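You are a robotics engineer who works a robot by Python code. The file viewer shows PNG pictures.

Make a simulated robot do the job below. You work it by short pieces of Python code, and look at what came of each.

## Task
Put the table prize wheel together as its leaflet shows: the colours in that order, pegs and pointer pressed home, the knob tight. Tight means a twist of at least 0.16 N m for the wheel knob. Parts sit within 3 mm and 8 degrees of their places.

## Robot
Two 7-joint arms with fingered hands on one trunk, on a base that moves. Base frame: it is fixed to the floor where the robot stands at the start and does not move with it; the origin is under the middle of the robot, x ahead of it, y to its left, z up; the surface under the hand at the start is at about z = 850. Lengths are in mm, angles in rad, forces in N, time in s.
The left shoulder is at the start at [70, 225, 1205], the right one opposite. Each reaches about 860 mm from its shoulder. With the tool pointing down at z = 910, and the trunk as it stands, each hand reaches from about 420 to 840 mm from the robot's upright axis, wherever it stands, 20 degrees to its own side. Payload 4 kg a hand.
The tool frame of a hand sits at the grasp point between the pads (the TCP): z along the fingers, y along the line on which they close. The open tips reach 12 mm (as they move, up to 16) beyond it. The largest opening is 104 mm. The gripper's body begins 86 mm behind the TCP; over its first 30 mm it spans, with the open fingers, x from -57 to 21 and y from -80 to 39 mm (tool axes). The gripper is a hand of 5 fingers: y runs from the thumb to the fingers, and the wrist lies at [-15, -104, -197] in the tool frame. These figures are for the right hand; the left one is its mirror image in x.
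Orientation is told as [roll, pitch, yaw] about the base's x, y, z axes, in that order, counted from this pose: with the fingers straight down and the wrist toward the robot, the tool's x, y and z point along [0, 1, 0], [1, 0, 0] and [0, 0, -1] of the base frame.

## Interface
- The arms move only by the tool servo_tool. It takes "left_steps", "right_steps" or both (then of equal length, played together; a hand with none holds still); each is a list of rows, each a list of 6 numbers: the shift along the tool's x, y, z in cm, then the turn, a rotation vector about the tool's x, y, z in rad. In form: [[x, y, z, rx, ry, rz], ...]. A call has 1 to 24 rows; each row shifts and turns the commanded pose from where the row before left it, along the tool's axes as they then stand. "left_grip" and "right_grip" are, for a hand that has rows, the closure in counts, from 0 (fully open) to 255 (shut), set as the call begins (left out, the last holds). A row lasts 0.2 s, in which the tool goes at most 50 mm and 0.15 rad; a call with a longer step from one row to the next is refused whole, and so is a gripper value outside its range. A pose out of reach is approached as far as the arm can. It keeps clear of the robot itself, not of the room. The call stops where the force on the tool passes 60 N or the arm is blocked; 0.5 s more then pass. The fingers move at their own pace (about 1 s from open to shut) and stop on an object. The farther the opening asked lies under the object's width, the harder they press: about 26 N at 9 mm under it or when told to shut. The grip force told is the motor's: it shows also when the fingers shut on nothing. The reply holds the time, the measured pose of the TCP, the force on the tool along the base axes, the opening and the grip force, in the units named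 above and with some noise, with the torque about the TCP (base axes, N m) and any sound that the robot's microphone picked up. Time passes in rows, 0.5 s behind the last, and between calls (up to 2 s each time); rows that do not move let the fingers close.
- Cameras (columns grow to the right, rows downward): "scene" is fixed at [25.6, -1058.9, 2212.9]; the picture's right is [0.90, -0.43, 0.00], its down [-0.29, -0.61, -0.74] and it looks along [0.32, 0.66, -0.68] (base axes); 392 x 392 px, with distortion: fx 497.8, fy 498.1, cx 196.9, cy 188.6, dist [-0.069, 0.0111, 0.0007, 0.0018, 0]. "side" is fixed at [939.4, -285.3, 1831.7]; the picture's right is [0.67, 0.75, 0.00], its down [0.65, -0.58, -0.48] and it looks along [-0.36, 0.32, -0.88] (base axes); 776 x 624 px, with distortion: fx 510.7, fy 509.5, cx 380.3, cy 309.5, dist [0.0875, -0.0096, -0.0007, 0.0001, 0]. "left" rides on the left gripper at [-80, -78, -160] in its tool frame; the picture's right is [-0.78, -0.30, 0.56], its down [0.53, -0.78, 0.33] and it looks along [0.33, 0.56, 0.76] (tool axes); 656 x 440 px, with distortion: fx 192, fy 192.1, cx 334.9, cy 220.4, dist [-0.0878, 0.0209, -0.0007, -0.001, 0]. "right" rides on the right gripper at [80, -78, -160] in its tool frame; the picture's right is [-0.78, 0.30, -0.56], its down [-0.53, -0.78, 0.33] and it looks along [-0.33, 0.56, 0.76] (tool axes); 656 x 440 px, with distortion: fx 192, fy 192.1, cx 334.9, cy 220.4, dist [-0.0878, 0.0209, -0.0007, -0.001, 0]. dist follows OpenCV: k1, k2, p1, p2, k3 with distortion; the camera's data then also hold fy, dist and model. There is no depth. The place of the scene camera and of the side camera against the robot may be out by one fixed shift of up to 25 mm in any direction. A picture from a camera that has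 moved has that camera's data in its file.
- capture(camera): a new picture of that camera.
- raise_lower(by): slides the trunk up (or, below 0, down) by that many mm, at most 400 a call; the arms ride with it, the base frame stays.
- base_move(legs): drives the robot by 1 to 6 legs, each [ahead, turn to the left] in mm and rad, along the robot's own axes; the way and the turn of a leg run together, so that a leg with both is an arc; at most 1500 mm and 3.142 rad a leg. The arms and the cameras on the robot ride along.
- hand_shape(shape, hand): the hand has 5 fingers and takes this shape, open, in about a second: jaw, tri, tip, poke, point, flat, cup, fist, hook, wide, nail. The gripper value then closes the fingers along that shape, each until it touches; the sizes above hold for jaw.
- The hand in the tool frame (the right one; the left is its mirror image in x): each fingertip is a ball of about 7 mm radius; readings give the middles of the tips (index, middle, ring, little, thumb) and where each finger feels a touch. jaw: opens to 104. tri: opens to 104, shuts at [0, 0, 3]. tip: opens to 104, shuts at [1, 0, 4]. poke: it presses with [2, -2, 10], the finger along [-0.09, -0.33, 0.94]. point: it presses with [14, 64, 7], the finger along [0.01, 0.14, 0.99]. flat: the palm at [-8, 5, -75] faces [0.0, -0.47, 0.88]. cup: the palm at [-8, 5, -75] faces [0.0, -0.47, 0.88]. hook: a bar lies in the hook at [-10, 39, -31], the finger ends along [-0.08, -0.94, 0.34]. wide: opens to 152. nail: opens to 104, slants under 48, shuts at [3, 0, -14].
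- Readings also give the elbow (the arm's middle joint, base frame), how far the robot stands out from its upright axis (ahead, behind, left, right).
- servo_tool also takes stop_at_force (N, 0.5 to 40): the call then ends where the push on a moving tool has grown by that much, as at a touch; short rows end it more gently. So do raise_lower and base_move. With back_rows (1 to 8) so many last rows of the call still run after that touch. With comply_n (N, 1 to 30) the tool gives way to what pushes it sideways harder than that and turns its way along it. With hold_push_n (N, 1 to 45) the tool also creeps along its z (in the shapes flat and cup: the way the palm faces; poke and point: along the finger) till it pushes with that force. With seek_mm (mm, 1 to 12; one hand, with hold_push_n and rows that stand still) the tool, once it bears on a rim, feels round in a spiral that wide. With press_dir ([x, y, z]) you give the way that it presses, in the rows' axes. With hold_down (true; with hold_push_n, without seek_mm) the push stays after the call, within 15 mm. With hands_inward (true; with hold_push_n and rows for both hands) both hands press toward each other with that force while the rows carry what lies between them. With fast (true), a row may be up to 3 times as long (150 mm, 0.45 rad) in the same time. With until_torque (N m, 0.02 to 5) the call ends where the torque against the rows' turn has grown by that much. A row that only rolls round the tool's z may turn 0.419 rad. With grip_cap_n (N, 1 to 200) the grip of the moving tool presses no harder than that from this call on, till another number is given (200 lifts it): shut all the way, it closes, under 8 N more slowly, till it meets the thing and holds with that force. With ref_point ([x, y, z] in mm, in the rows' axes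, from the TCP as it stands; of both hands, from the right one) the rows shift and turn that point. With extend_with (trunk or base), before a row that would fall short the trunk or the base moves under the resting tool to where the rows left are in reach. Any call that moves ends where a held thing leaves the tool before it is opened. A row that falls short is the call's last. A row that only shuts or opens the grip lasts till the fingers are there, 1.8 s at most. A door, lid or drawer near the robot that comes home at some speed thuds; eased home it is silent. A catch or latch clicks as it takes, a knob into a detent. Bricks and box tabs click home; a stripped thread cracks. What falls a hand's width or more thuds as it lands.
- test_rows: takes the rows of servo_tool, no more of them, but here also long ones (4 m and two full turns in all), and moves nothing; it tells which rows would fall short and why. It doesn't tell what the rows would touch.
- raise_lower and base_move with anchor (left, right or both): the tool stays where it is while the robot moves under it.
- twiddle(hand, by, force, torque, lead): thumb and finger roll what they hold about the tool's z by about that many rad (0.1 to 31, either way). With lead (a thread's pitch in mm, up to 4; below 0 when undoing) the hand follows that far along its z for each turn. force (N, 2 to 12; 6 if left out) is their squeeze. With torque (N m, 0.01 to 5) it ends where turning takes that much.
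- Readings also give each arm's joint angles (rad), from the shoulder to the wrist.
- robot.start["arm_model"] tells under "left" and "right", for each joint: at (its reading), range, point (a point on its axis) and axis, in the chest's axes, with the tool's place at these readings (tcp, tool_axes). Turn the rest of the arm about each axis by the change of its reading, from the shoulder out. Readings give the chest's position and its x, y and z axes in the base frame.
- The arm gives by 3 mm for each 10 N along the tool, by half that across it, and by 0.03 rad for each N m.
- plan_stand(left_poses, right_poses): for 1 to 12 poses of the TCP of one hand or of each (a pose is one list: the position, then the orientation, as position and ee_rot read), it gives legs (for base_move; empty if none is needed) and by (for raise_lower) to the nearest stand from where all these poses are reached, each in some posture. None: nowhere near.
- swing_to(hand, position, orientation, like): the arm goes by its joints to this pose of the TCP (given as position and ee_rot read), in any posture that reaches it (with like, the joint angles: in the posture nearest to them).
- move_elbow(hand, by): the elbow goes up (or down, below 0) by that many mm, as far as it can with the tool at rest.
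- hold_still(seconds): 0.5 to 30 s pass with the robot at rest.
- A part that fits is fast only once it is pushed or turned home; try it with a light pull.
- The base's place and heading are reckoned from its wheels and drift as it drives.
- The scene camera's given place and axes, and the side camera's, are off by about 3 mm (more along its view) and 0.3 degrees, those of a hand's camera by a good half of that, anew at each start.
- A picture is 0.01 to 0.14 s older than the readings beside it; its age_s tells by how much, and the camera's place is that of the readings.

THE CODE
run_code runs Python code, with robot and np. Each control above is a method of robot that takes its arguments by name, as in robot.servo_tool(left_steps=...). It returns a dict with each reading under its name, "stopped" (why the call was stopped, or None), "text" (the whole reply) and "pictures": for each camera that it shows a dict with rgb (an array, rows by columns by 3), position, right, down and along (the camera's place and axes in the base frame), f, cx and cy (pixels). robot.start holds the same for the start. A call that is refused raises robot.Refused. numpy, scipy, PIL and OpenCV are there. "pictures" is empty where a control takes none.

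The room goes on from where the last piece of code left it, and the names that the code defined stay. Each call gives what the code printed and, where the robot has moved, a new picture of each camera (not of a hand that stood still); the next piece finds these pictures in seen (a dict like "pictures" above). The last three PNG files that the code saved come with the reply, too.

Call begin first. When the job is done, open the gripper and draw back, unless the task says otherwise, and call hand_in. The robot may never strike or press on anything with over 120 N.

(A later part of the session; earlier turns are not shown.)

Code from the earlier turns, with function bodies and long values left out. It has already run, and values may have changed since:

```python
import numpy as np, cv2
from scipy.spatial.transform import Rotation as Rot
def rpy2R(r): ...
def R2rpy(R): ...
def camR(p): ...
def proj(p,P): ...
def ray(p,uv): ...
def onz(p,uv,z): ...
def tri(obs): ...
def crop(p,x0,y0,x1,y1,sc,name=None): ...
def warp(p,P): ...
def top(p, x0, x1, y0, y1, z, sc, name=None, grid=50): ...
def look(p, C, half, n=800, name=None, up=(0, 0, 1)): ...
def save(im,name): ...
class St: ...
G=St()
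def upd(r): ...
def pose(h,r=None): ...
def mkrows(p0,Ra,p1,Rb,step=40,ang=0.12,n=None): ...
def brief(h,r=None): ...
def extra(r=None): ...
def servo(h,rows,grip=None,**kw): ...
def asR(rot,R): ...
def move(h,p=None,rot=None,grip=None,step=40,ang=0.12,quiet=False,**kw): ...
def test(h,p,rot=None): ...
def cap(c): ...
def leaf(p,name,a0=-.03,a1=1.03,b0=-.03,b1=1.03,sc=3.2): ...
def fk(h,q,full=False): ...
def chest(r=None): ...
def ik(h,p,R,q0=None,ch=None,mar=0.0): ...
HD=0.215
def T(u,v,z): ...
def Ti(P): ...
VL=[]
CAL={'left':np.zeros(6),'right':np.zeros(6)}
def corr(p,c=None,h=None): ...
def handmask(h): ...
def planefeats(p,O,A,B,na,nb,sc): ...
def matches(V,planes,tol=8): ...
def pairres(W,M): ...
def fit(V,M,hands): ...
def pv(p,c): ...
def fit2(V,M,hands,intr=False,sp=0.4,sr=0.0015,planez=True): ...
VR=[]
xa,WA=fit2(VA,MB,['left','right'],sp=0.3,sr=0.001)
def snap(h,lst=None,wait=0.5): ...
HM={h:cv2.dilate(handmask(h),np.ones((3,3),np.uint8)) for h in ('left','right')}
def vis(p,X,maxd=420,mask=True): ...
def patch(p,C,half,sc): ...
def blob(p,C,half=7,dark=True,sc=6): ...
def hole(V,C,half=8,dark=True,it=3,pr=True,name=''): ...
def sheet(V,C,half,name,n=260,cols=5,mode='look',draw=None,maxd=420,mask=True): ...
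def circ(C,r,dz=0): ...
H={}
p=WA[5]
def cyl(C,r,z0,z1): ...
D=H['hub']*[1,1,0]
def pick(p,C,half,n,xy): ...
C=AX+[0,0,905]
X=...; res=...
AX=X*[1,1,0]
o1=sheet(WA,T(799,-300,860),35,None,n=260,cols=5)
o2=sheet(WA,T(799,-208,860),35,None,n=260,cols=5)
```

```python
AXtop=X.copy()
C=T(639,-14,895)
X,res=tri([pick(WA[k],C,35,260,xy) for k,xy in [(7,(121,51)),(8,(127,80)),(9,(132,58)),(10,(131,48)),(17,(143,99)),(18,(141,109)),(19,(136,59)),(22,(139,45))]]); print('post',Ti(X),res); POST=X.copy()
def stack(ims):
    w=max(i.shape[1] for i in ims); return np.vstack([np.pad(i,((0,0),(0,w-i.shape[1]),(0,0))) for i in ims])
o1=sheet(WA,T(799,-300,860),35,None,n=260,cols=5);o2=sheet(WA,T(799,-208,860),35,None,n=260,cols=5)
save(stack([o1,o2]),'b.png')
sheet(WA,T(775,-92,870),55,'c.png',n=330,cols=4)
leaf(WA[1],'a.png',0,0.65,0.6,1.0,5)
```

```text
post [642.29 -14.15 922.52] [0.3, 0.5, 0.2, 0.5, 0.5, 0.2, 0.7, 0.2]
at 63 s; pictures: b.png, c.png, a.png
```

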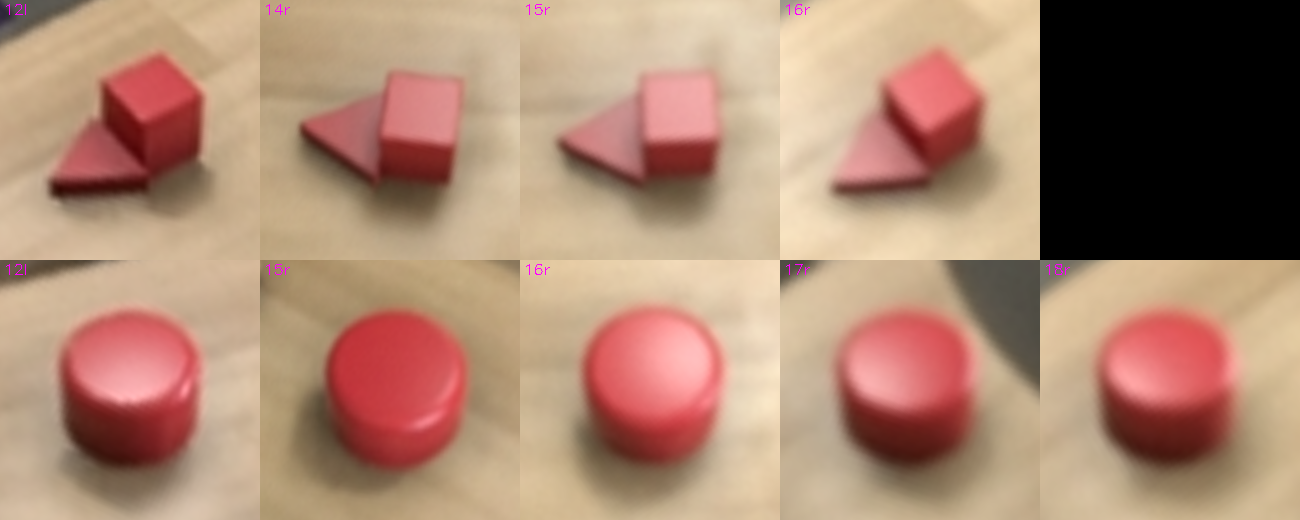

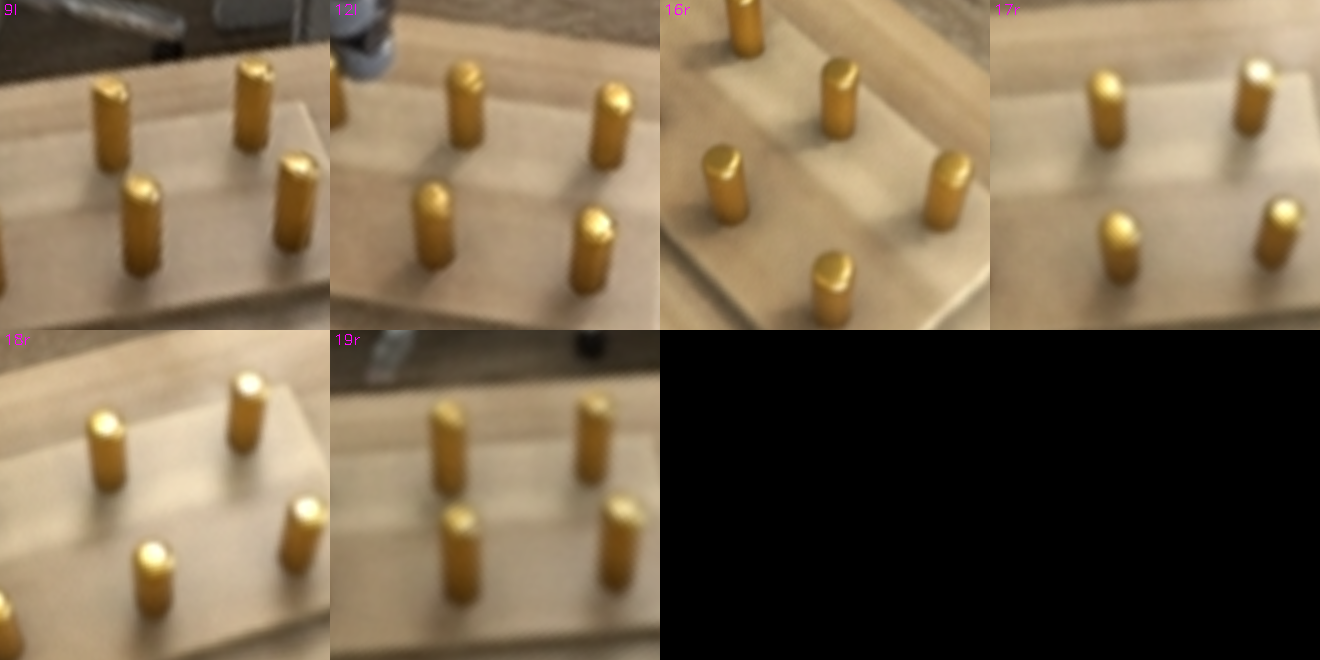

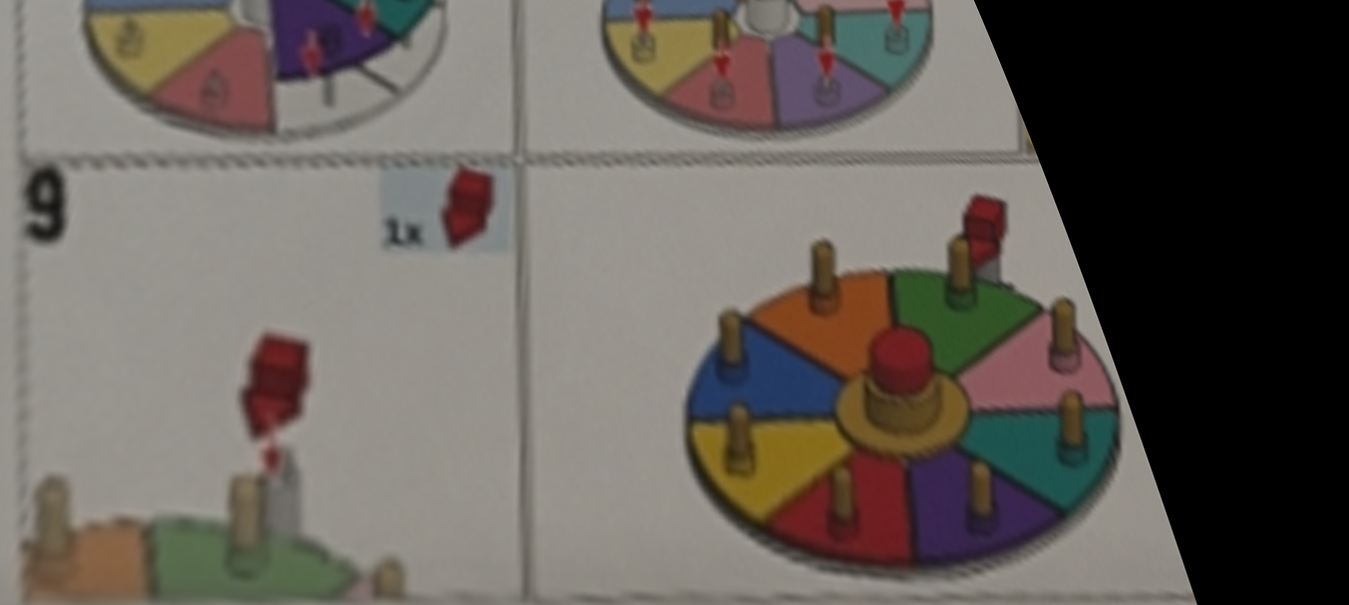

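```python
Z=[0,0,0,0,0,0]
def grip(h,c,n=2,**kw):
    r=servo(h,[Z]*n,c,**kw); return r
TIPS={}
for sh in ('tip','nail','tri'):
    upd(robot.hand_shape(shape=sh,hand='left'))
    for c in (60,100,130,160,190,215,235,255):
        r=grip('left',c,3); TIPS[sh,c]=r['left_fingertips']; f=r['left_fingertips']
        print(sh,c,r['left_grip_width'],r['left_grip_force'],f[0],f[1],f[4])
    if sh=='tip': pt=snap('left',wait=0)
    if sh=='nail': pn=snap('left',wait=0)
    if sh=='tri': pr_=snap('left',wait=0)
save(np.hstack([crop(p,250,170,400,320,3) for p in (pt,pn,pr_)]),'a.png')
grip('left',100); print(G.r['text'])
```

```text
tip 60 77.4 0.0 [-0.4, 46.0, 4.2] [8.8, -2.5, -47.0] [-0.6, -46.9, 2.9]
tip 100 62.7 0.1 [-0.4, 39.4, 4.1] [9.6, -3.9, -48.0] [0.8, -38.6, 3.3]
tip 130 50.2 0.1 [0.0, 31.6, 3.9] [9.6, -3.9, -48.0] [-0.4, -32.4, 3.0]
tip 160 38.0 0.0 [-0.3, 25.9, 4.1] [9.6, -3.9, -48.0] [0.9, -27.4, 2.9]
tip 190 24.8 0.1 [-0.3, 19.9, 4.1] [9.6, -3.9, -48.0] [0.0, -20.4, 2.7]
tip 215 15.6 0.0 [-0.7, 14.0, 4.2] [9.6, -3.9, -48.0] [-0.1, -16.3, 2.8]
tip 235 8.0 0.1 [-1.1, 10.0, 3.9] [9.6, -3.9, -48.0] [0.1, -12.4, 2.5]
tip 255 0.0 25.3 [-2.3, 1.5, 4.3] [9.0, -3.0, -53.0] [3.4, -4.5, 0.9]
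nail 60 82.7 0.1 [0.0, 46.8, 5.5] [8.9, -4.4, -46.6] [-0.1, -46.7, 3.3]
nail 100 63.3 0.1 [0.3, 38.4, -1.9] [8.8, -3.9, -47.7] [0.2, -38.9, -3.0]
nail 130 50.6 0.0 [-1.4, 33.1, -12.6] [8.4, -3.7, -47.0] [0.1, -32.5, -11.9]
nail 160 39.4 0.1 [-1.6, 27.5, -13.3] [8.4, -3.7, -47.0] [-1.2, -26.2, -14.7]
nail 190 26.5 0.0 [-2.1, 20.1, -14.8] [8.4, -3.7, -47.0] [-2.1, -21.3, -15.5]
nail 215 15.3 0.0 [-3.3, 14.7, -13.8] [8.4, -3.7, -47.0] [-3.2, -16.2, -16.1]
nail 235 7.0 0.0 [-2.8, 10.6, -13.8] [8.4, -3.7, -47.0] [-3.7, -12.1, -15.3]
nail 255 0.1 26.0 [-3.8, 3.9, -14.7] [8.1, -4.2, -52.4] [-2.5, -5.0, -15.1]
tri 60 78.7 0.1 [-9.6, 46.4, 4.1] [8.7, 46.8, 4.0] [0.0, -46.9, 3.1]
tri 100 62.6 0.0 [-8.6, 39.7, 4.1] [9.5, 39.1, 4.1] [-0.2, -39.2, 2.7]
tri 130 50.5 0.0 [-8.1, 32.5, 4.1] [9.2, 32.5, 4.3] [-0.1, -33.5, 2.4]
tri 160 39.9 0.0 [-8.7, 25.6, 2.8] [8.6, 26.6, 3.9] [-0.3, -27.1, 3.0]
tri 190 25.1 0.1 [-8.6, 20.4, 3.8] [8.3, 20.6, 5.1] [0.3, -21.0, 3.1]
tri 215 15.7 0.1 [-8.5, 14.6, 3.2] [9.0, 15.1, 4.0] [0.0, -16.0, 3.3]
tri 235 8.4 0.1 [-9.2, 10.6, 4.2] [10.0, 11.1, 3.6] [-0.1, -11.5, 2.9]
tri 255 0.1 26.0 [-11.0, -0.4, 2.8] [10.0, 0.1, 2.9] [-0.6, 0.2, 1.0]
clock: 99.5
left_position: [389.2, 424.7, 989.9]
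left_ee_rot: [0.001, -0.001, 0.317]
left_wrist_force: [-0.3, 0.8, -0.1]
left_mean force: [-0.14, -0.11, -0.34]
left_wrist_torque: [0.0, 0.03, -0.02]
left_grip_width: 61.5
left_grip_force: 0.0
left_shape: tri
left_fingertips: [[-9.0, 38.2, 3.6], [9.5, 39.3, 3.8], [24.5, -7.4, -56.6], [35.7, -8.0, -62.6], [0.5, -39.7, 3.2]]
left_joint angles: [1.372, 1.412, -1.499, 2.232, 0.909, -1.133, 1.075]
left_elbow: [20.2, 566.2, 1214.4]
right_position: [611.8, -174.7, 1020.5]
right_ee_rot: [-0.253, 0.001, 0.62]
right_wrist_force: [-0.9, -1.0, 0.8]
right_mean force: [-0.16, -0.22, 0.01]
right_wrist_torque: [-0.02, -0.01, 0.01]
right_grip_width: 101.9
right_grip_force: 0.1
right_shape: tri
right_fingertips: [[8.2, 57.9, 3.5], [-8.4, 58.9, 4.4], [-25.1, -6.8, -56.1], [-37.6, -9.0, -60.4], [0.5, -60.5, 2.4]]
right_joint angles: [1.141, 1.115, -1.079, 1.962, 0.983, -1.213, 0.347]
right_elbow: [324.1, -451.0, 1166.1]
left joints allow a turn about the tool's z of: [3.84, -1.92]
trunk travel left (down, up): [-719.0, 221.0]
robot x, y, heading: [-0.3, -0.1, 0.212]
stands out: [634.0, 270.0, 616.0, 589.0]
chest position: [-0.2, 0.8, 1226.6]
chest axes: [[0.9767, 0.2144, -0.0001], [-0.2144, 0.9767, 0.0], [0.0001, 0.0, 1.0]]
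at 100 s; pictures: scene, left, side, a.png
```

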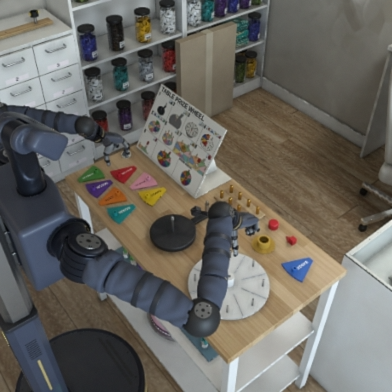

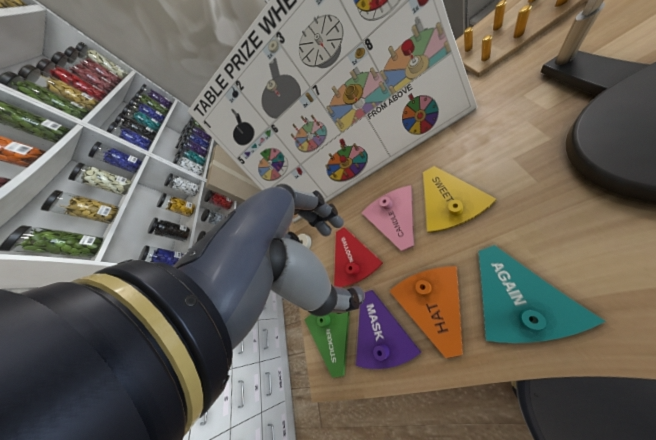

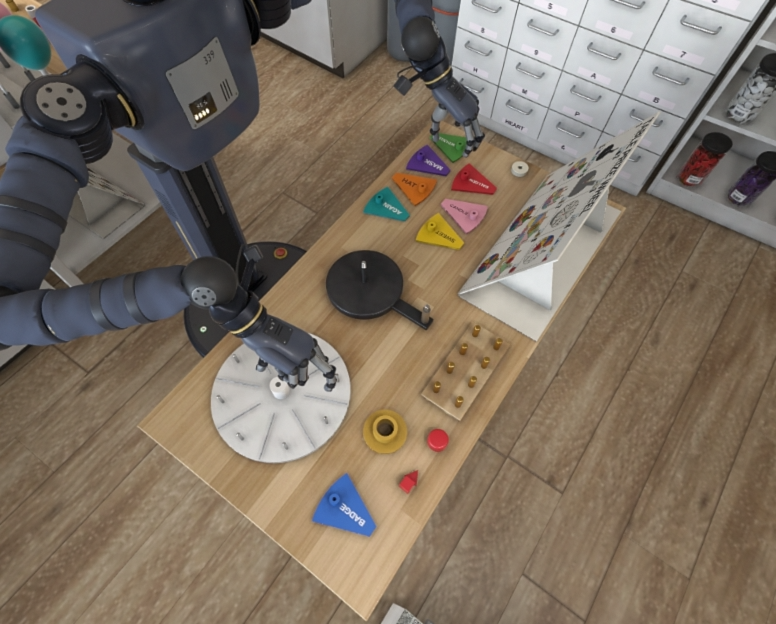

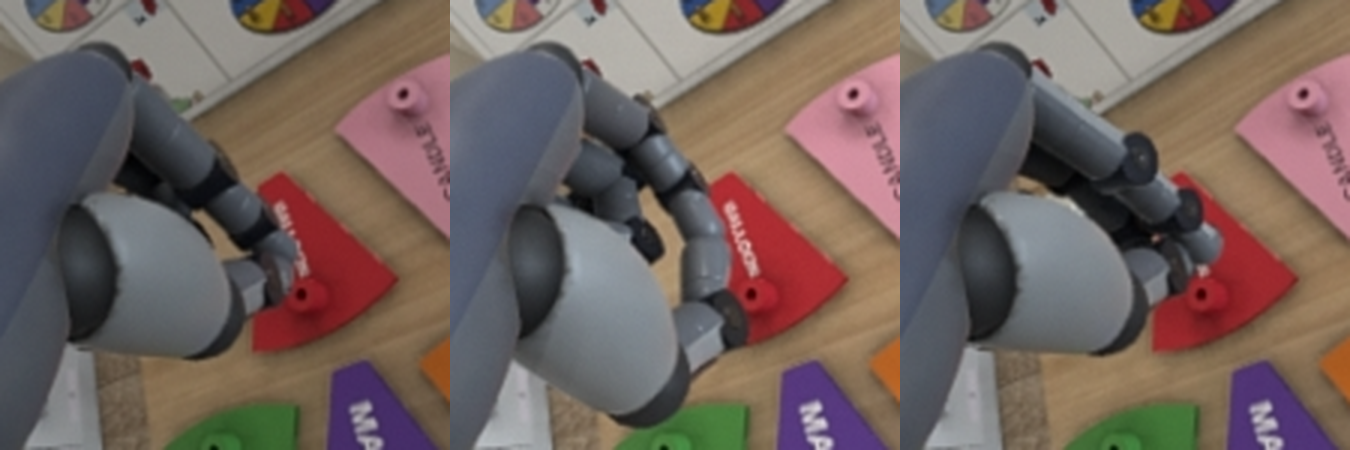

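```python
def est(h,n=3):
    P=[];Rs=[];F=[]
    for i in range(n):
        r=upd(robot.hold_still(seconds=0.5)); p,R=pose(h); P.append(p);Rs.append(R);F.append(r[h+'_mean force'])
    G.F=np.mean(F,0)
    return np.mean(P,0),Rot.from_matrix(Rs).mean().as_matrix()
def fine(h,p,rot,n=4,it=2,tol=0.35,pr=True):
    p=np.array(p,float)
    for k in range(it+1):
        p0,Ra=est(h,n); Rb=asR(rot,Ra); e=p-p0; er=Rot.from_matrix(Rb@Ra.T).as_rotvec()
        if (np.linalg.norm(e[:2])<tol and abs(e[2])<2*tol and np.linalg.norm(er)<0.004) or k==it: break
        servo(h,mkrows(p0,Ra,p,Rb,20,0.1))
    if pr: print(h,'fine',k,'uvz',Ti(p0),'err',e,(er*1000).round(1),'F',G.F)
    G.pe=(p0,Ra)
    return p0,Ra
def rel(h,d,step=10,grip=None,R=None,pr=True,**kw):
    if R is None: R=Rot.from_matrix(pose(h)[1]); R=R.as_matrix()
    d=np.array(d,float); n=int(max(1,np.ceil(np.linalg.norm(d)/step)))
    rows=[list(map(float,np.r_[R.T@d/n/10,0,0,0]))]*n
    for i in range(0,n,24):
        r=servo(h,rows[i:i+24],grip,**kw)
        if r['stopped']: break
    if pr or r['stopped']: show(h)
    return r
def down(h,dz,step=5,grip=None,pr=True,**kw):
    n=int(max(1,np.ceil(abs(dz)/step))); rows=[[0,0,dz/n/10,0,0,0]]*n
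    for i in range(0,n,24):
        r=servo(h,rows[i:i+24],grip,**kw)
        if r['stopped']: break
    if pr or r['stopped']: show(h)
    return r
def show(h,r=None):
    r=r or G.r; ro=np.array(r[h+'_ee_rot'])-[0,0,HD]
    print(h,'uvz',Ti(np.array(r[h+'_position'])).round(1),'rot',ro.round(3).tolist(),'F',r.get(h+'_mean force',r[h+'_wrist_force']),'T',r[h+'_wrist_torque'],'w',r[h+'_grip_width'],'gf',r[h+'_grip_force'],'stop:',r['stopped']); extra(r)
def extra(r=None):
    r=r or G.r
    skip=('clock','trunk travel','robot x','stands out','chest ','left joints allow','right joints allow','stopped')+tuple(h+'_'+k for h in('left','right') for k in ('position','ee_rot','wrist_','grip_','shape','fingertips','joint','elbow','mean force'))
    L=[l for l in r['text'].split('\n') if l.strip() and not l.startswith(skip)]
    if L: print('   >>',' | '.join(L))
brief=show
def Y(a): return rpy2R([0,0,HD+a])
def xy(P,z): return np.array([P[0],P[1],z],float)
move('right',T(520,-400,1030),Y(0.3),quiet=True)
R=Y(0.0); tgt=H['spacer']-R@[0,0.7,0]
move('left',xy(tgt,960),R,grip=90); move('left',xy(tgt,890),R,step=20); fine('left',xy(tgt,885),R)
p=snap('left',wait=0); c,d=blob(p,H['spacer'],9); print('seen',Ti(c),Ti(H['spacer']),d)
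crop(p,270,180,430,340,5,'a.png')
```

```text
left uvz [591.3 484.2 960.2] rot [-0.001, -0.003, 0.0] F [-0.1, -0.3, -0.3] T [0.02, 0.01, -0.01] w 65.3 gf 0.0 stop: None
left uvz [590.3 487.7 889.2] rot [0.006, 0.009, 0.0] F [-0.1, -0.1, -0.1] T [0.0, 0.03, 0.0] w 65.3 gf 0.1 stop: None
left fine 2 uvz [590.57 486.74 885.88] err [ 0.42 -0.74 -0.88] [-0.6 -2.2  0. ] F [0.14 0.07 0.08]
seen [591.95 485.27 858.64] [591.52 485.93 858.64] 9.83698151873187
at 111 s; pictures: scene, right, left, side, a.png
```

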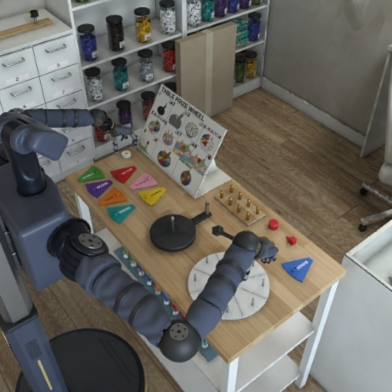

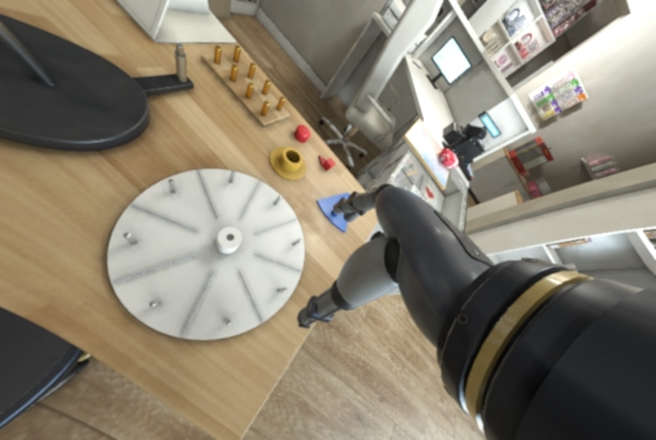

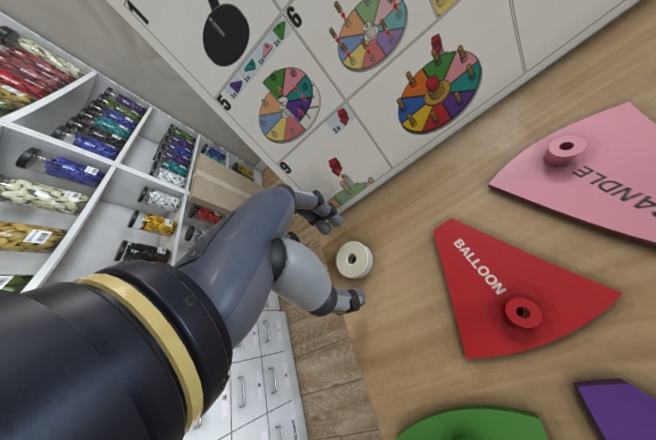

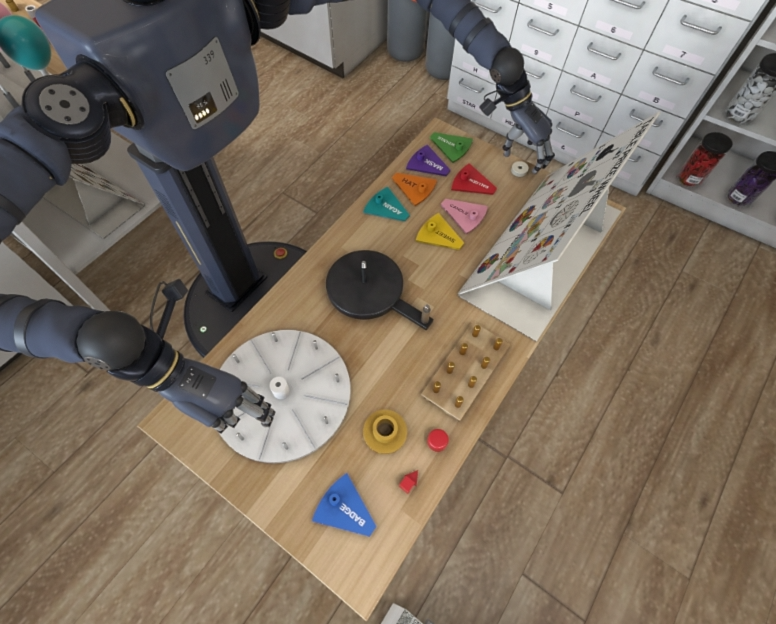

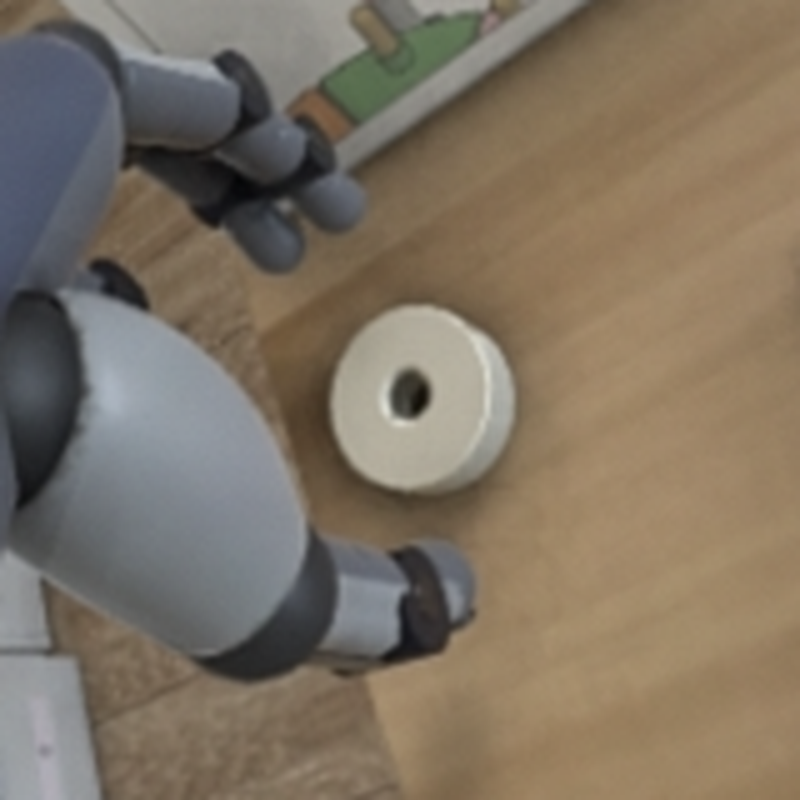

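```python
grip('left',118,2)
down('left',18,6)
down('left',14,1,stop_at_force=2.5)
p0,R0_=est('left',3); print(Ti(p0),G.F,G.r['left_fingertips']); print(G.r['text'])
```

```text
left uvz [591.6 485.7 867. ] rot [0.001, 0.002, 0.0] F [1.3, -0.1, 0.9] T [0.01, -0.03, -0.03] w 54.8 gf 0.0 stop: None
left uvz [591.1 485.1 861.2] rot [0.001, 0.002, 0.0] F [-0.9, -1.2, 0.5] T [0.03, -0.01, 0.02] w 55.6 gf 0.1 stop: stopped in row 8 (left hand): the force on the tool changed by as much as was asked; the commanded pose now lies on the row's line, as far along as the tool got
   >> left_touch: [[-12.7, 37.0, 12.7], -, -, -, -]
[590.54 485.49 861.9 ] [-0.09 -0.21  0.69] [[-9.6, 34.2, 4.0], [9.2, 34.8, 2.5], [25.5, -6.6, -55.7], [36.7, -8.6, -61.2], [-0.7, -35.5, 2.6]]
clock: 116.9
left_position: [471.6, 600.7, 862.3]
left_ee_rot: [0.001, 0.002, 0.215]
left_wrist_force: [0.3, -0.6, 0.6]
left_mean force: [0.16, 0.18, 0.66]
left_wrist_torque: [0.0, -0.03, -0.02]
left_grip_width: 55.5
left_grip_force: 0.0
left_shape: tri
left_fingertips: [[-9.6, 34.2, 4.0], [9.2, 34.8, 2.5], [25.5, -6.6, -55.7], [36.7, -8.6, -61.2], [-0.7, -35.5, 2.6]]
left_touch: [[-12.3, 35.5, 11.8], -, -, -, -]
left_joint angles: [1.161, 1.196, -1.532, 1.339, 1.33, -0.569, 0.267]
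left_elbow: [80.5, 555.0, 1171.9]
right_position: [591.6, -278.6, 1030.1]
right_ee_rot: [-0.002, 0.0, 0.511]
right_wrist_force: [-0.5, -0.3, -0.3]
right_mean force: [-0.3, 0.43, -0.09]
right_wrist_torque: [-0.03, 0.02, -0.02]
right_grip_width: 101.9
right_grip_force: 0.2
right_shape: tri
right_fingertips: [[8.2, 57.9, 3.5], [-8.4, 58.9, 4.4], [-25.1, -6.8, -56.1], [-37.6, -9.0, -60.4], [0.5, -60.5, 2.4]]
right_joint angles: [1.04, 1.424, -0.983, 1.859, 1.433, -1.007, 0.136]
right_elbow: [247.7, -508.0, 1205.7]
trunk travel left (down, up): [-722.0, 218.0]
robot x, y, heading: [-0.3, -0.1, 0.212]
stands out: [659.0, 270.0, 586.0, 616.0]
chest position: [0.1, 0.9, 1227.8]
chest axes: [[0.9767, 0.2144, -0.0001], [-0.2144, 0.9767, 0.0001], [0.0001, -0.0001, 1.0]]
at 117 s; pictures: scene, left, side
```

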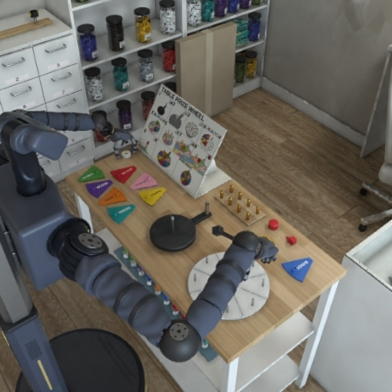

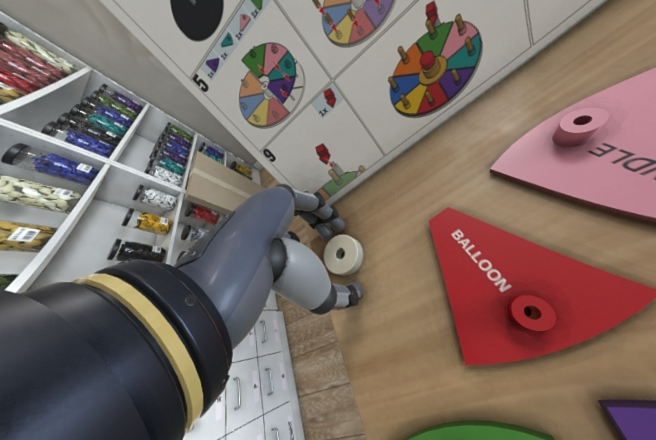

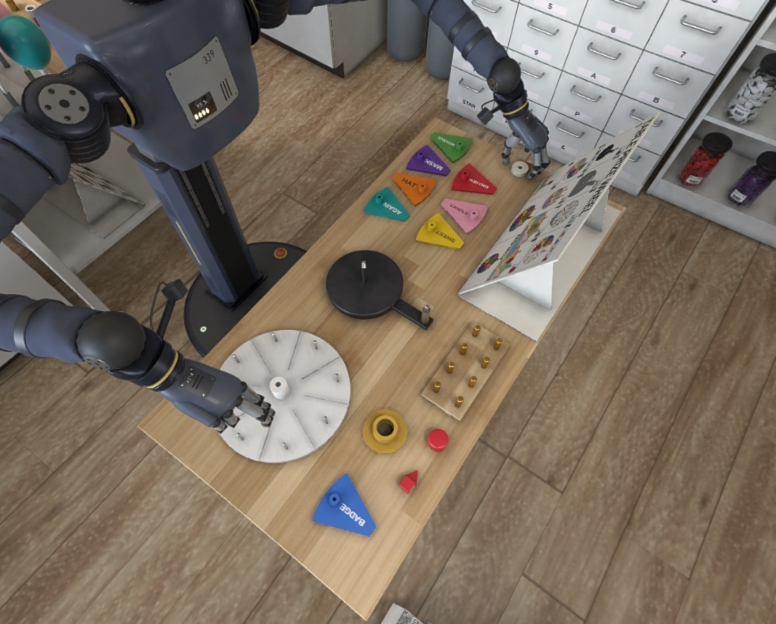

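```python
DZ=2.2
CAL['left'][:3]+=-DZ*np.array([0.556,0.333,0.761]); CAL['right'][:3]+=-DZ*np.array([-0.556,0.333,0.761])
for p in WA: p['position']=p['position']+[0,0,DZ]; p.pop('raw',None)
for k in H: H[k]=H[k]+[0,0,DZ]
AXtop=AXtop+[0,0,DZ]; POST=POST+[0,0,DZ]; ZT=849.7
down('left',-0.6,1)
grip('left',255,5,grip_cap_n=12); show('left'); print(G.r['left_fingertips'])
down('left',-30,8)
def inhand(h,p,C):  # world point -> tool frame, through the camera's own pose
    pos,M=p['raw']; m=1 if h=='left' else -1
    Rt=M.T@MOUNT[h][1]; tp=pos-Rt@MOUNT[h][0]
    return Rt.T@(np.array(C)-tp)
MOUNT={}
for h,V in (('left',VL),('right',VR)):
    Mm=Rot.from_matrix([camR(p)@p['tR'] for p in V]).mean().as_matrix()
    MOUNT[h]=(np.mean([p['tR'].T@(p['position']-p['tp']) for p in V],0),Mm); print(MOUNT[h][0],Mm.round(4).tolist())
def campose(p):
    h=p['hand'];pos,M=p['raw']; Rt=M.T@MOUNT[h][1]; return pos-Rt@MOUNT[h][0],Rt
p=snap('left'); crop(p,290,200,400,310,7,'a.png'); print(G.r['left_fingertips'])
```

```text
left uvz [589.3 487.3 862.4] rot [0.001, 0.002, 0.0] F [-0.5, -1.0, 0.2] T [0.02, 0.0, -0.01] w 55.6 gf 0.1 stop: None
left uvz [589.4 487.4 862.6] rot [0.001, 0.002, 0.0] F [-0.08, -0.14, -0.1] T [0.01, 0.01, 0.0] w 22.8 gf 11.6 stop: None
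[[-9.6, 21.3, 2.8], [8.2, 3.5, 3.2], [25.3, -7.1, -54.9], [36.4, -8.0, -62.3], [0.1, -23.6, 3.1]]
left uvz [591.8 485.6 867.7] rot [0.001, 0.002, 0.0] F [-0.2, -0.2, -0.2] T [0.03, 0.01, 0.01] w 1.1 gf 0.1 stop: stopped in row 3 (left hand): the held thing left the tool; the commanded pose is now the measured one
[ -79.76  -78.45 -158.86] [[-0.7756, -0.2964, 0.5573], [0.5353, -0.7767, 0.3319], [0.3344, 0.5558, 0.7611]]
[  79.43  -77.76 -159.65] [[-0.7762, 0.2964, -0.5565], [-0.535, -0.7767, 0.3325], [-0.3337, 0.5558, 0.7614]]
[[-8.0, 4.6, 3.2], [9.6, 2.2, 2.6], [25.7, -7.4, -59.4], [35.9, -7.1, -65.5], [0.7, -3.3, 2.7]]
at 122 s; pictures: scene, left, side, a.png
```

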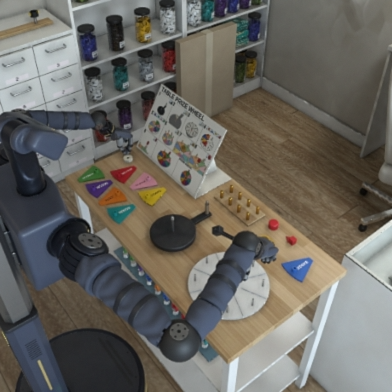

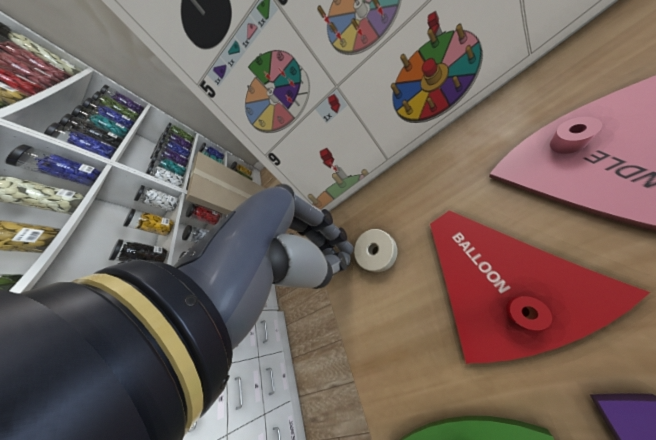

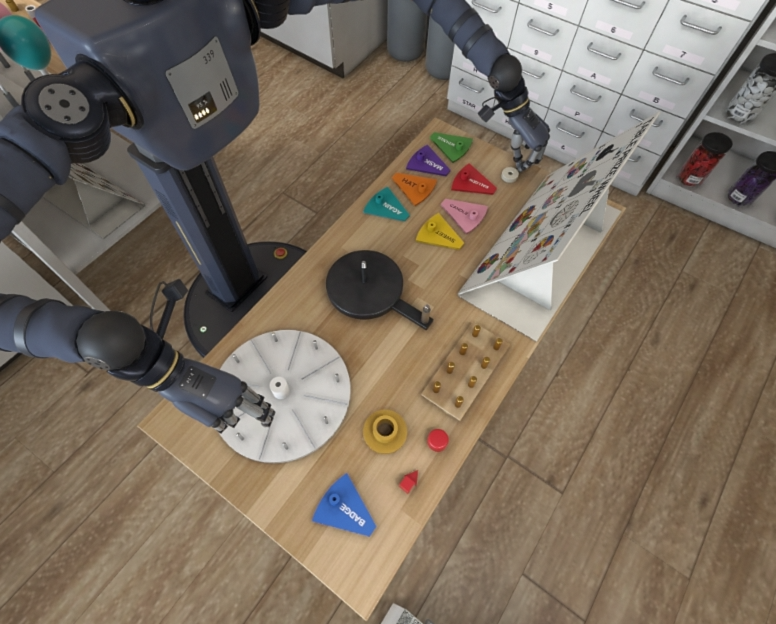

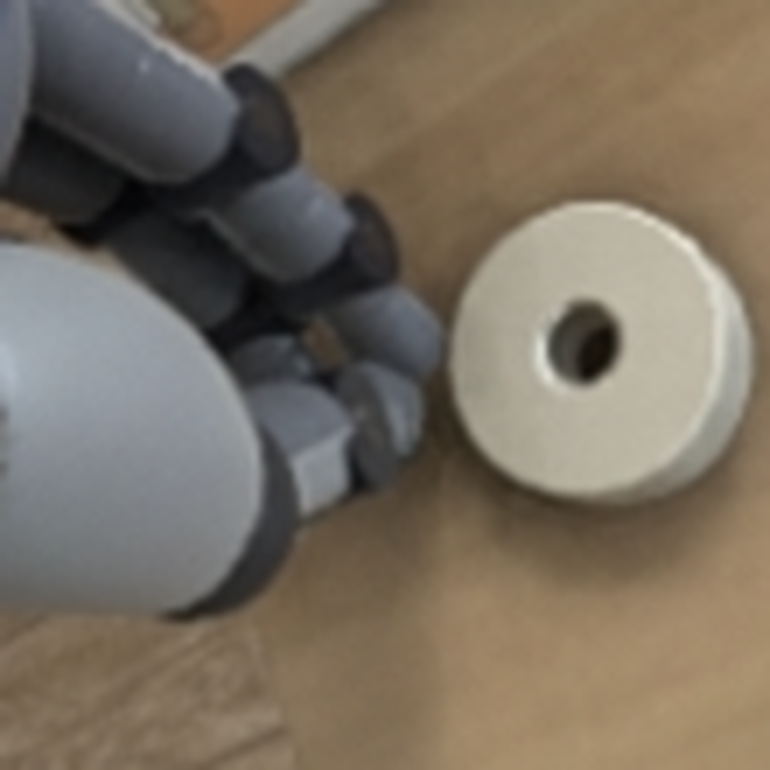

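```python
down('left',-30,8,pr=False); grip('left',118,3)
def samp(h,n=4):
    A=[];B=[]
    for i in range(n):
        p=snap(h); cp,cR=campose(p)
        A.append(np.r_[Ti(p['tp']),1000*Rot.from_matrix(p['tR']@Y(0).T).as_rotvec()]);B.append(np.r_[Ti(cp),1000*Rot.from_matrix(cR@Y(0).T).as_rotvec()])
    return np.array(A),np.array(B)
A,B=samp('left',8); print(A.mean(0),A.std(0));print(B.mean(0),B.std(0))
def rep(s):
    A,B=samp('left',3); print(s,A.mean(0),B.mean(0))
for dz in (-10,10,-10,3,3,3,-1,-1,1,1):
    down('left',dz,5,pr=False); rep('dz %d'%dz)
for d in ([2,0,0],[2,0,0],[-2,0,0],[-2,0,0],[0,2,0],[0,2,0],[0,-2,0],[0,-2,0]):
    rel('left',T(*d),pr=False); rep(str(d))
```

```text
[591.81 486.03 899.2    0.55   2.17  -0.  ] [0.03 0.01 0.   0.   0.   0.  ]
[590.65 485.34 898.85  -0.1    3.     0.56] [0.   0.   0.   0.02 0.04 0.03]
dz -10 [589.91 486.65 907.67   0.55   2.17  -0.  ] [590.68 484.5  909.19  -0.93   2.06   0.92]
dz 10 [589.8  486.61 898.67   0.55   2.17  -0.  ] [591.37 486.57 899.66   0.64   1.72   1.21]
dz -10 [591.08 485.95 908.7    0.55   2.17  -0.  ] [590.07 485.67 909.04   0.1    1.32   0.51]
dz 3 [591.19 485.82 906.07   0.55   2.17  -0.  ] [589.76 485.7  906.4    0.75   1.32   1.68]
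dz 3 [591.21 486.06 903.63   0.55   2.17  -0.  ] [590.94 485.57 903.42   0.21   3.96  -0.41]
dz 3 [593.11 485.98 899.     0.55   2.17  -0.  ] [591.43 485.63 900.79   0.18   2.18   1.85]
dz -1 [590.47 486.42 901.1    0.55   2.17  -0.  ] [589.52 485.32 900.95  -0.81   1.84   1.41]
dz -1 [590.87 485.28 901.67   0.55   2.17  -0.  ] [590.12 485.88 901.03   0.54   3.22   1.95]
dz 1 [590.54 486.27 899.8    0.55   2.17  -0.  ] [591.26 484.51 901.36   0.09   0.82   0.96]
dz 1 [591.2  486.02 898.9    0.55   2.17  -0.  ] [591.46 484.64 900.8    0.09   0.78   0.99]
[2, 0, 0] [593.16 485.94 897.9    0.55   2.17  -0.  ] [592.52 485.29 899.81  -0.08   1.4    1.38]
[2, 0, 0] [593.55 484.73 897.17   0.55   2.17  -0.  ] [594.05 485.7  899.83   0.16   2.11   1.19]
[-2, 0, 0] [592.32 487.08 899.3    0.55   2.17   0.33] [592.41 485.93 900.28   1.44   1.67   0.03]
[-2, 0, 0] [590.6  485.78 900.3    0.55   2.17   0.33] [590.84 486.15 900.53   1.51   1.92   0.79]
[0, 2, 0] [590.45 488.37 899.3    0.55   2.17  -0.  ] [590.18 487.29 900.37  -1.6    3.07   1.24]
[0, 2, 0] [590.73 490.43 898.53   0.55   2.17  -0.  ] [590.19 490.12 900.99   0.69   1.97   1.97]
[0, -2, 0] [590.9  488.07 899.2    0.55   2.17  -0.  ] [591.16 488.55 899.8    1.5    1.28   2.16]
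[0, -2, 0] [590.85 486.27 898.23   0.55   2.17   0.33] [590.85 485.34 898.23  -0.68   2.37  -0.53]
at 165 s; pictures: scene, left, side
```

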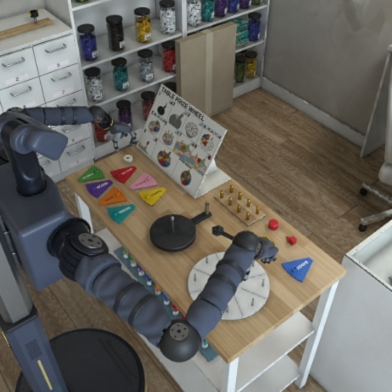

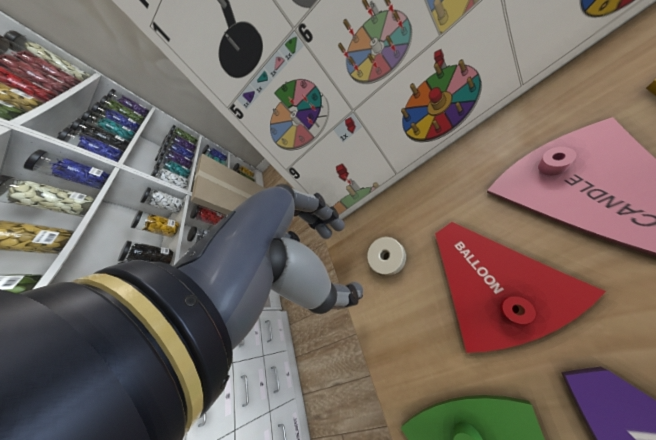

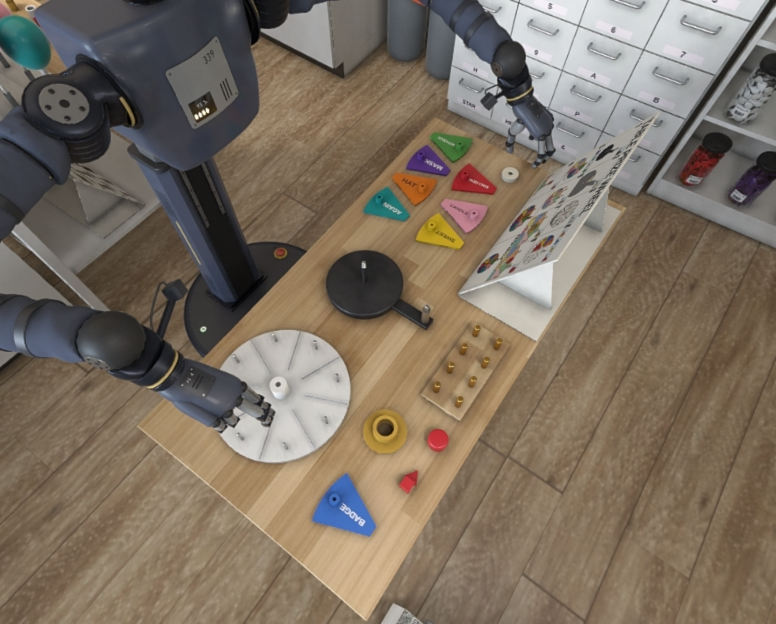

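```python
lib5=r'''
CM={}
def reset(h,var=0.5):
    p,R=pose(h); CM[h]=[p,R,np.ones(3)*var]
def kal(h,m,v=0.5,ax=(1,1,1)):
    c=CM[h]; e=m-c[0]
    big=np.abs(e)>3.2*np.sqrt(c[2]+v); c[2]=np.where(big,np.maximum(c[2],e*e),c[2])
    k=c[2]/(c[2]+v)*np.array(ax); c[0]=c[0]+k*e; c[2]=(1-k)*c[2]
def run(h,rows,grip=None,meas=True,**kw):
    a={h+'_steps':[list(map(float,x)) for x in rows]}
    if grip is not None: a[h+'_grip']=int(grip)
    r=upd(getattr(robot,'servo_tool')(**a,**kw)); c=CM[h]; p0=c[0].copy(); L=0;A=0
    for x in rows:
        x=np.array(x,float); c[0]=c[0]+c[1]@x[:3]*10; c[1]=c[1]@Rot.from_rotvec(x[3:]).as_matrix(); L+=np.linalg.norm(x[:3])*10;A+=np.linalg.norm(x[3:])
    pm,Rm=pose(h); G.err=(pm-c[0],Rot.from_matrix(Rm@c[1].T).as_rotvec())
    odd=r['stopped'] or any(k in kw for k in ('seek_mm','comply_n','until_torque'))
    vert=all(np.allclose(np.r_[x[:2],x[3:]],0,atol=1e-9) for x in rows)
    if odd or 'hold_push_n' in kw:
        if vert and not any(k in kw for k in ('seek_mm','comply_n')) and 'now the measured' not in (r['stopped'] or ''):
            z=c[1][:,2]; c[0]=c[0]+z*((pm-c[0])@z); c[2][2]=0.5
        else: reset(h)
    elif L+A>0:
        c[2]=c[2]+0.002+(L*0.002)**2+(A*0.5)**2
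        if meas: kal(h,pm)
    return r
def servo(h,rows,grip=None,**kw): return run(h,rows,grip,**kw)
def move(h,p=None,rot=None,grip=None,step=40,ang=0.12,quiet=False,settle=1,**kw):
    p0,Ra,_=CM[h]; Rb=asR(rot,Ra); p=p0 if p is None else np.array(p,float)
    rows=mkrows(p0,Ra,p,Rb,step,ang)+[Z]*settle
    for i in range(0,len(rows),24):
        r=run(h,rows[i:i+24],grip,**kw)
        if r['stopped']: break
    if not quiet or r['stopped']: show(h)
    return r
def rel(h,d,step=10,grip=None,pr=True,**kw):
    return move(h,CM[h][0]+np.array(d,float),None,grip,step,quiet=not pr,settle=0,**kw)
def show(h,r=None):
    r=r or G.r; ro=np.array(r[h+'_ee_rot'])-[0,0,HD]
    print(h,'uvz',Ti(np.array(r[h+'_position'])).round(1),'cmd',Ti(CM[h][0]).round(1),'rot',ro.round(3).tolist(),'F',r.get(h+'_mean force',r[h+'_wrist_force']),'T',r[h+'_wrist_torque'],'w',r[h+'_grip_width'],'gf',r[h+'_grip_force'],'stop:',r['stopped']); extra(r)
def level(h,R):
    # make the measured orientation agree with R
    Rm=pose(h)[1]; e=Rot.from_matrix(Rm.T@R).as_rotvec()
    if np.linalg.norm(e)>0.0025:
        CM[h][1]=Rm; move(h,None,R,quiet=True)
    else: CM[h][1]=Rm
def trunk(by):
    upd(robot.raise_lower(by=by))
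    for h in CM: CM[h][0]=CM[h][0]+[0,0,by]; CM[h][2]=CM[h][2]+[.05,.05,.5]; kal(h,pose(h)[0])
def snap(h,lst=None,wait=0.5,filt=True):
    if wait: upd(robot.hold_still(seconds=wait))
    p=dict(cap(h)); p['tp'],p['tR']=pose(h); p['hand']=h; p['cx']=334.4;p['cy']=219.9
    p['raw']=(np.array(p['position'],float),camR(p))
    cp=p['raw'][0]-p['tR']@MOUNT[h][0]
    if filt:
        if getattr(G,'lastcp',{}).get(h) is None or np.linalg.norm(G.lastcp[h]-cp)>0.15:
            kal(h,cp,0.35); G.lastcp={**getattr(G,'lastcp',{}),h:cp}
        p['tp']=CM[h][0].copy()
    else: p['tp']=(p['tp']*0.4+cp*0.6)
    p['raw']=(p['tp']+p['tR']@MOUNT[h][0],MOUNT[h][1]@p['tR'].T)
    p=corr(p)
    if lst is not None: lst.append(p)
    return p
def intool(p,C): return p['tR'].T@(np.array(C)-p['tp'])
'''
open('lib5.py','w').write(lib5); exec(lib5); brief=show
reset('left');reset('right')
V=[]
p=snap('left',V); c0=onz(p,(385,255),H['spacer'][2]); print(Ti(blob(p,c0,9)[0]))
for d,ya in [((570,470,915),0.5),((580,440,915),-0.5),((591,455,890),0.0)]:
    move('left',T(*d),Y(ya)); print('   err',G.err[0],G.err[1]*1000); p=snap('left',V); print('   ',Ti(blob(p,c0,9)[0]),Ti(CM['left'][0]),np.sqrt(CM['left'][2]),'pink',Ti(blob(p,H['pink'],7)[0]-H['pink']),'red',Ti(blob(p,H['red'],7)[0]-H['red']))
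H['spacer']=hole(V,c0,9)
```

```text
[581.65 453.35 860.84]
left uvz [570.3 469.9 917.1] cmd [570.1 470.  915.7] rot [-0.003, -0.007, 0.505] F [0.1, -0.5, 0.4] T [0.01, 0.0, 0.03] w 55.6 gf 0.1 stop: None
   err [0.3  0.01 2.1 ] [ 2.34 -7.25  4.99]
    [582.17 454.17 860.84] [570.04 469.99 916.39] [0.34 0.34 0.34] pink [ 0.28 -0.84  0.  ] red [ 0.42 -0.8   0.  ]
left uvz [579.4 439.5 914.3] cmd [579.7 439.8 914.7] rot [0.003, -0.006, -0.5] F [0.2, -0.3, -0.3] T [0.02, -0.01, -0.01] w 55.6 gf 0.2 stop: None
   err [-0.47 -0.61 -0.7 ] [ 1.19 -6.6   0.01]
    [581.57 454.75 860.84] [579.85 439.34 914.62] [0.36 0.36 0.36] pink [ 0.19 -0.44  0.  ] red [ 0.05 -0.57  0.  ]
left uvz [591.2 455.  889.3] cmd [591.1 455.  889.8] rot [-0.006, -0.001, 0.003] F [-0.5, -0.2, 0.4] T [0.0, 0.0, 0.03] w 55.4 gf 0.0 stop: None
   err [ 0.18  0.09 -0.7 ] [-5.65 -2.27  3.  ]
    [581.55 454.32 860.84] [590.79 455.15 889.97] [0.32 0.32 0.32] pink [-0.55 -1.09  0.  ] red [-0.32 -0.73  0.  ]
 uvz [582.07 454.45 859.89] res [0.9, 0.3, 0.5, 0.3] d 9.9
at 172 s; pictures: scene, left, side
```

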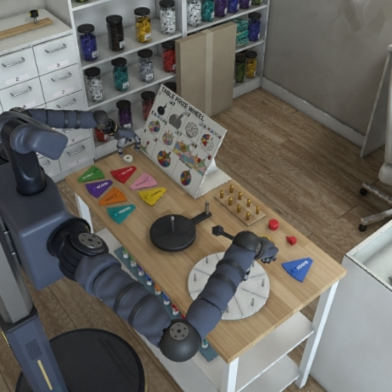

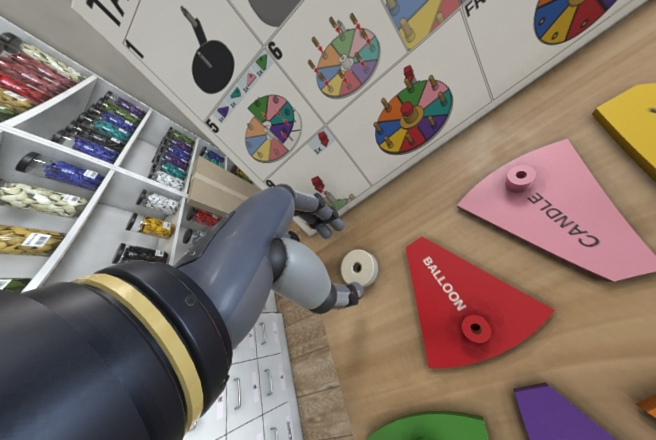

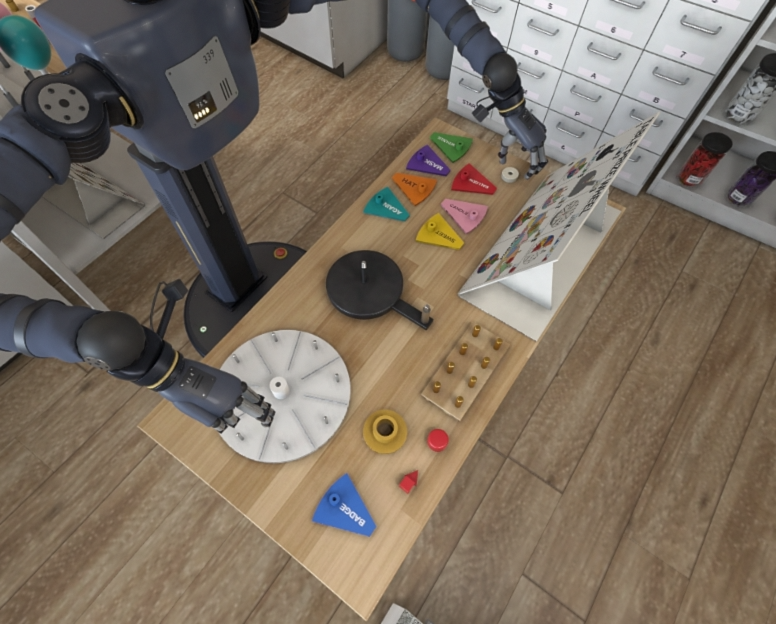

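```python
H['spacer']=T(581.8,454.5,860.8)
R=Y(0); tgt=H['spacer']-R@[0,0.7,0]
move('left',xy(tgt,880),R,quiet=True); level('left',R); p=snap('left'); c,_=blob(p,H['spacer'],9); print(intool(p,c))
move('left',xy(tgt,862.3),R,step=5); p=snap('left'); c,_=blob(p,H['spacer'],9); print(intool(p,c))
grip('left',150,3,grip_cap_n=6); show('left'); print(G.r['left_fingertips'])
grip('left',172,4); show('left'); print(G.r['left_fingertips'])
p=snap('left'); c,_=blob(p,H['spacer'],9); print(intool(p,c)); crop(p,290,200,400,310,7,'a.png')
```

```text
[-0.86  1.13 19.21]
left uvz [581.6 454.9 861.4] cmd [581.2 454.5 862.2] rot [0.007, 0.0, 0.001] F [0.0, 0.3, 0.8] T [0.0, 0.0, -0.01] w 55.3 gf 0.0 stop: None
   >> left_touch: [[-12.9, 37.1, 12.1], -, -, -, -]
[-0.34  0.15  1.39]
left uvz [581.6 455.  861.4] cmd [581.2 454.6 862.2] rot [0.007, 0.0, 0.001] F [0.12, 0.11, 0.28] T [-0.01, -0.04, 0.0] w 42.5 gf 0.0 stop: None
[[-8.9, 28.7, 4.3], [8.7, 29.5, 4.0], [24.8, -6.7, -54.9], [35.8, -7.6, -62.1], [-0.1, -29.5, 2.1]]
left uvz [581.5 454.9 861.4] cmd [581.2 454.6 862.2] rot [0.007, 0.0, 0.001] F [0.09, -0.01, -0.01] T [-0.02, 0.01, -0.01] w 33.6 gf 1.5 stop: None
   >> left_touch: [[-7.4, 20.1, 3.7], -, -, -, [-1.8, -17.4, 2.2]]
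[[-8.3, 24.7, 3.7], [8.5, 22.1, 3.2], [24.4, -6.1, -61.7], [36.5, -6.8, -66.7], [0.3, -22.7, 3.8]]
[-5.98  0.32  1.35]
at 179 s; pictures: scene, left, side, a.png
```

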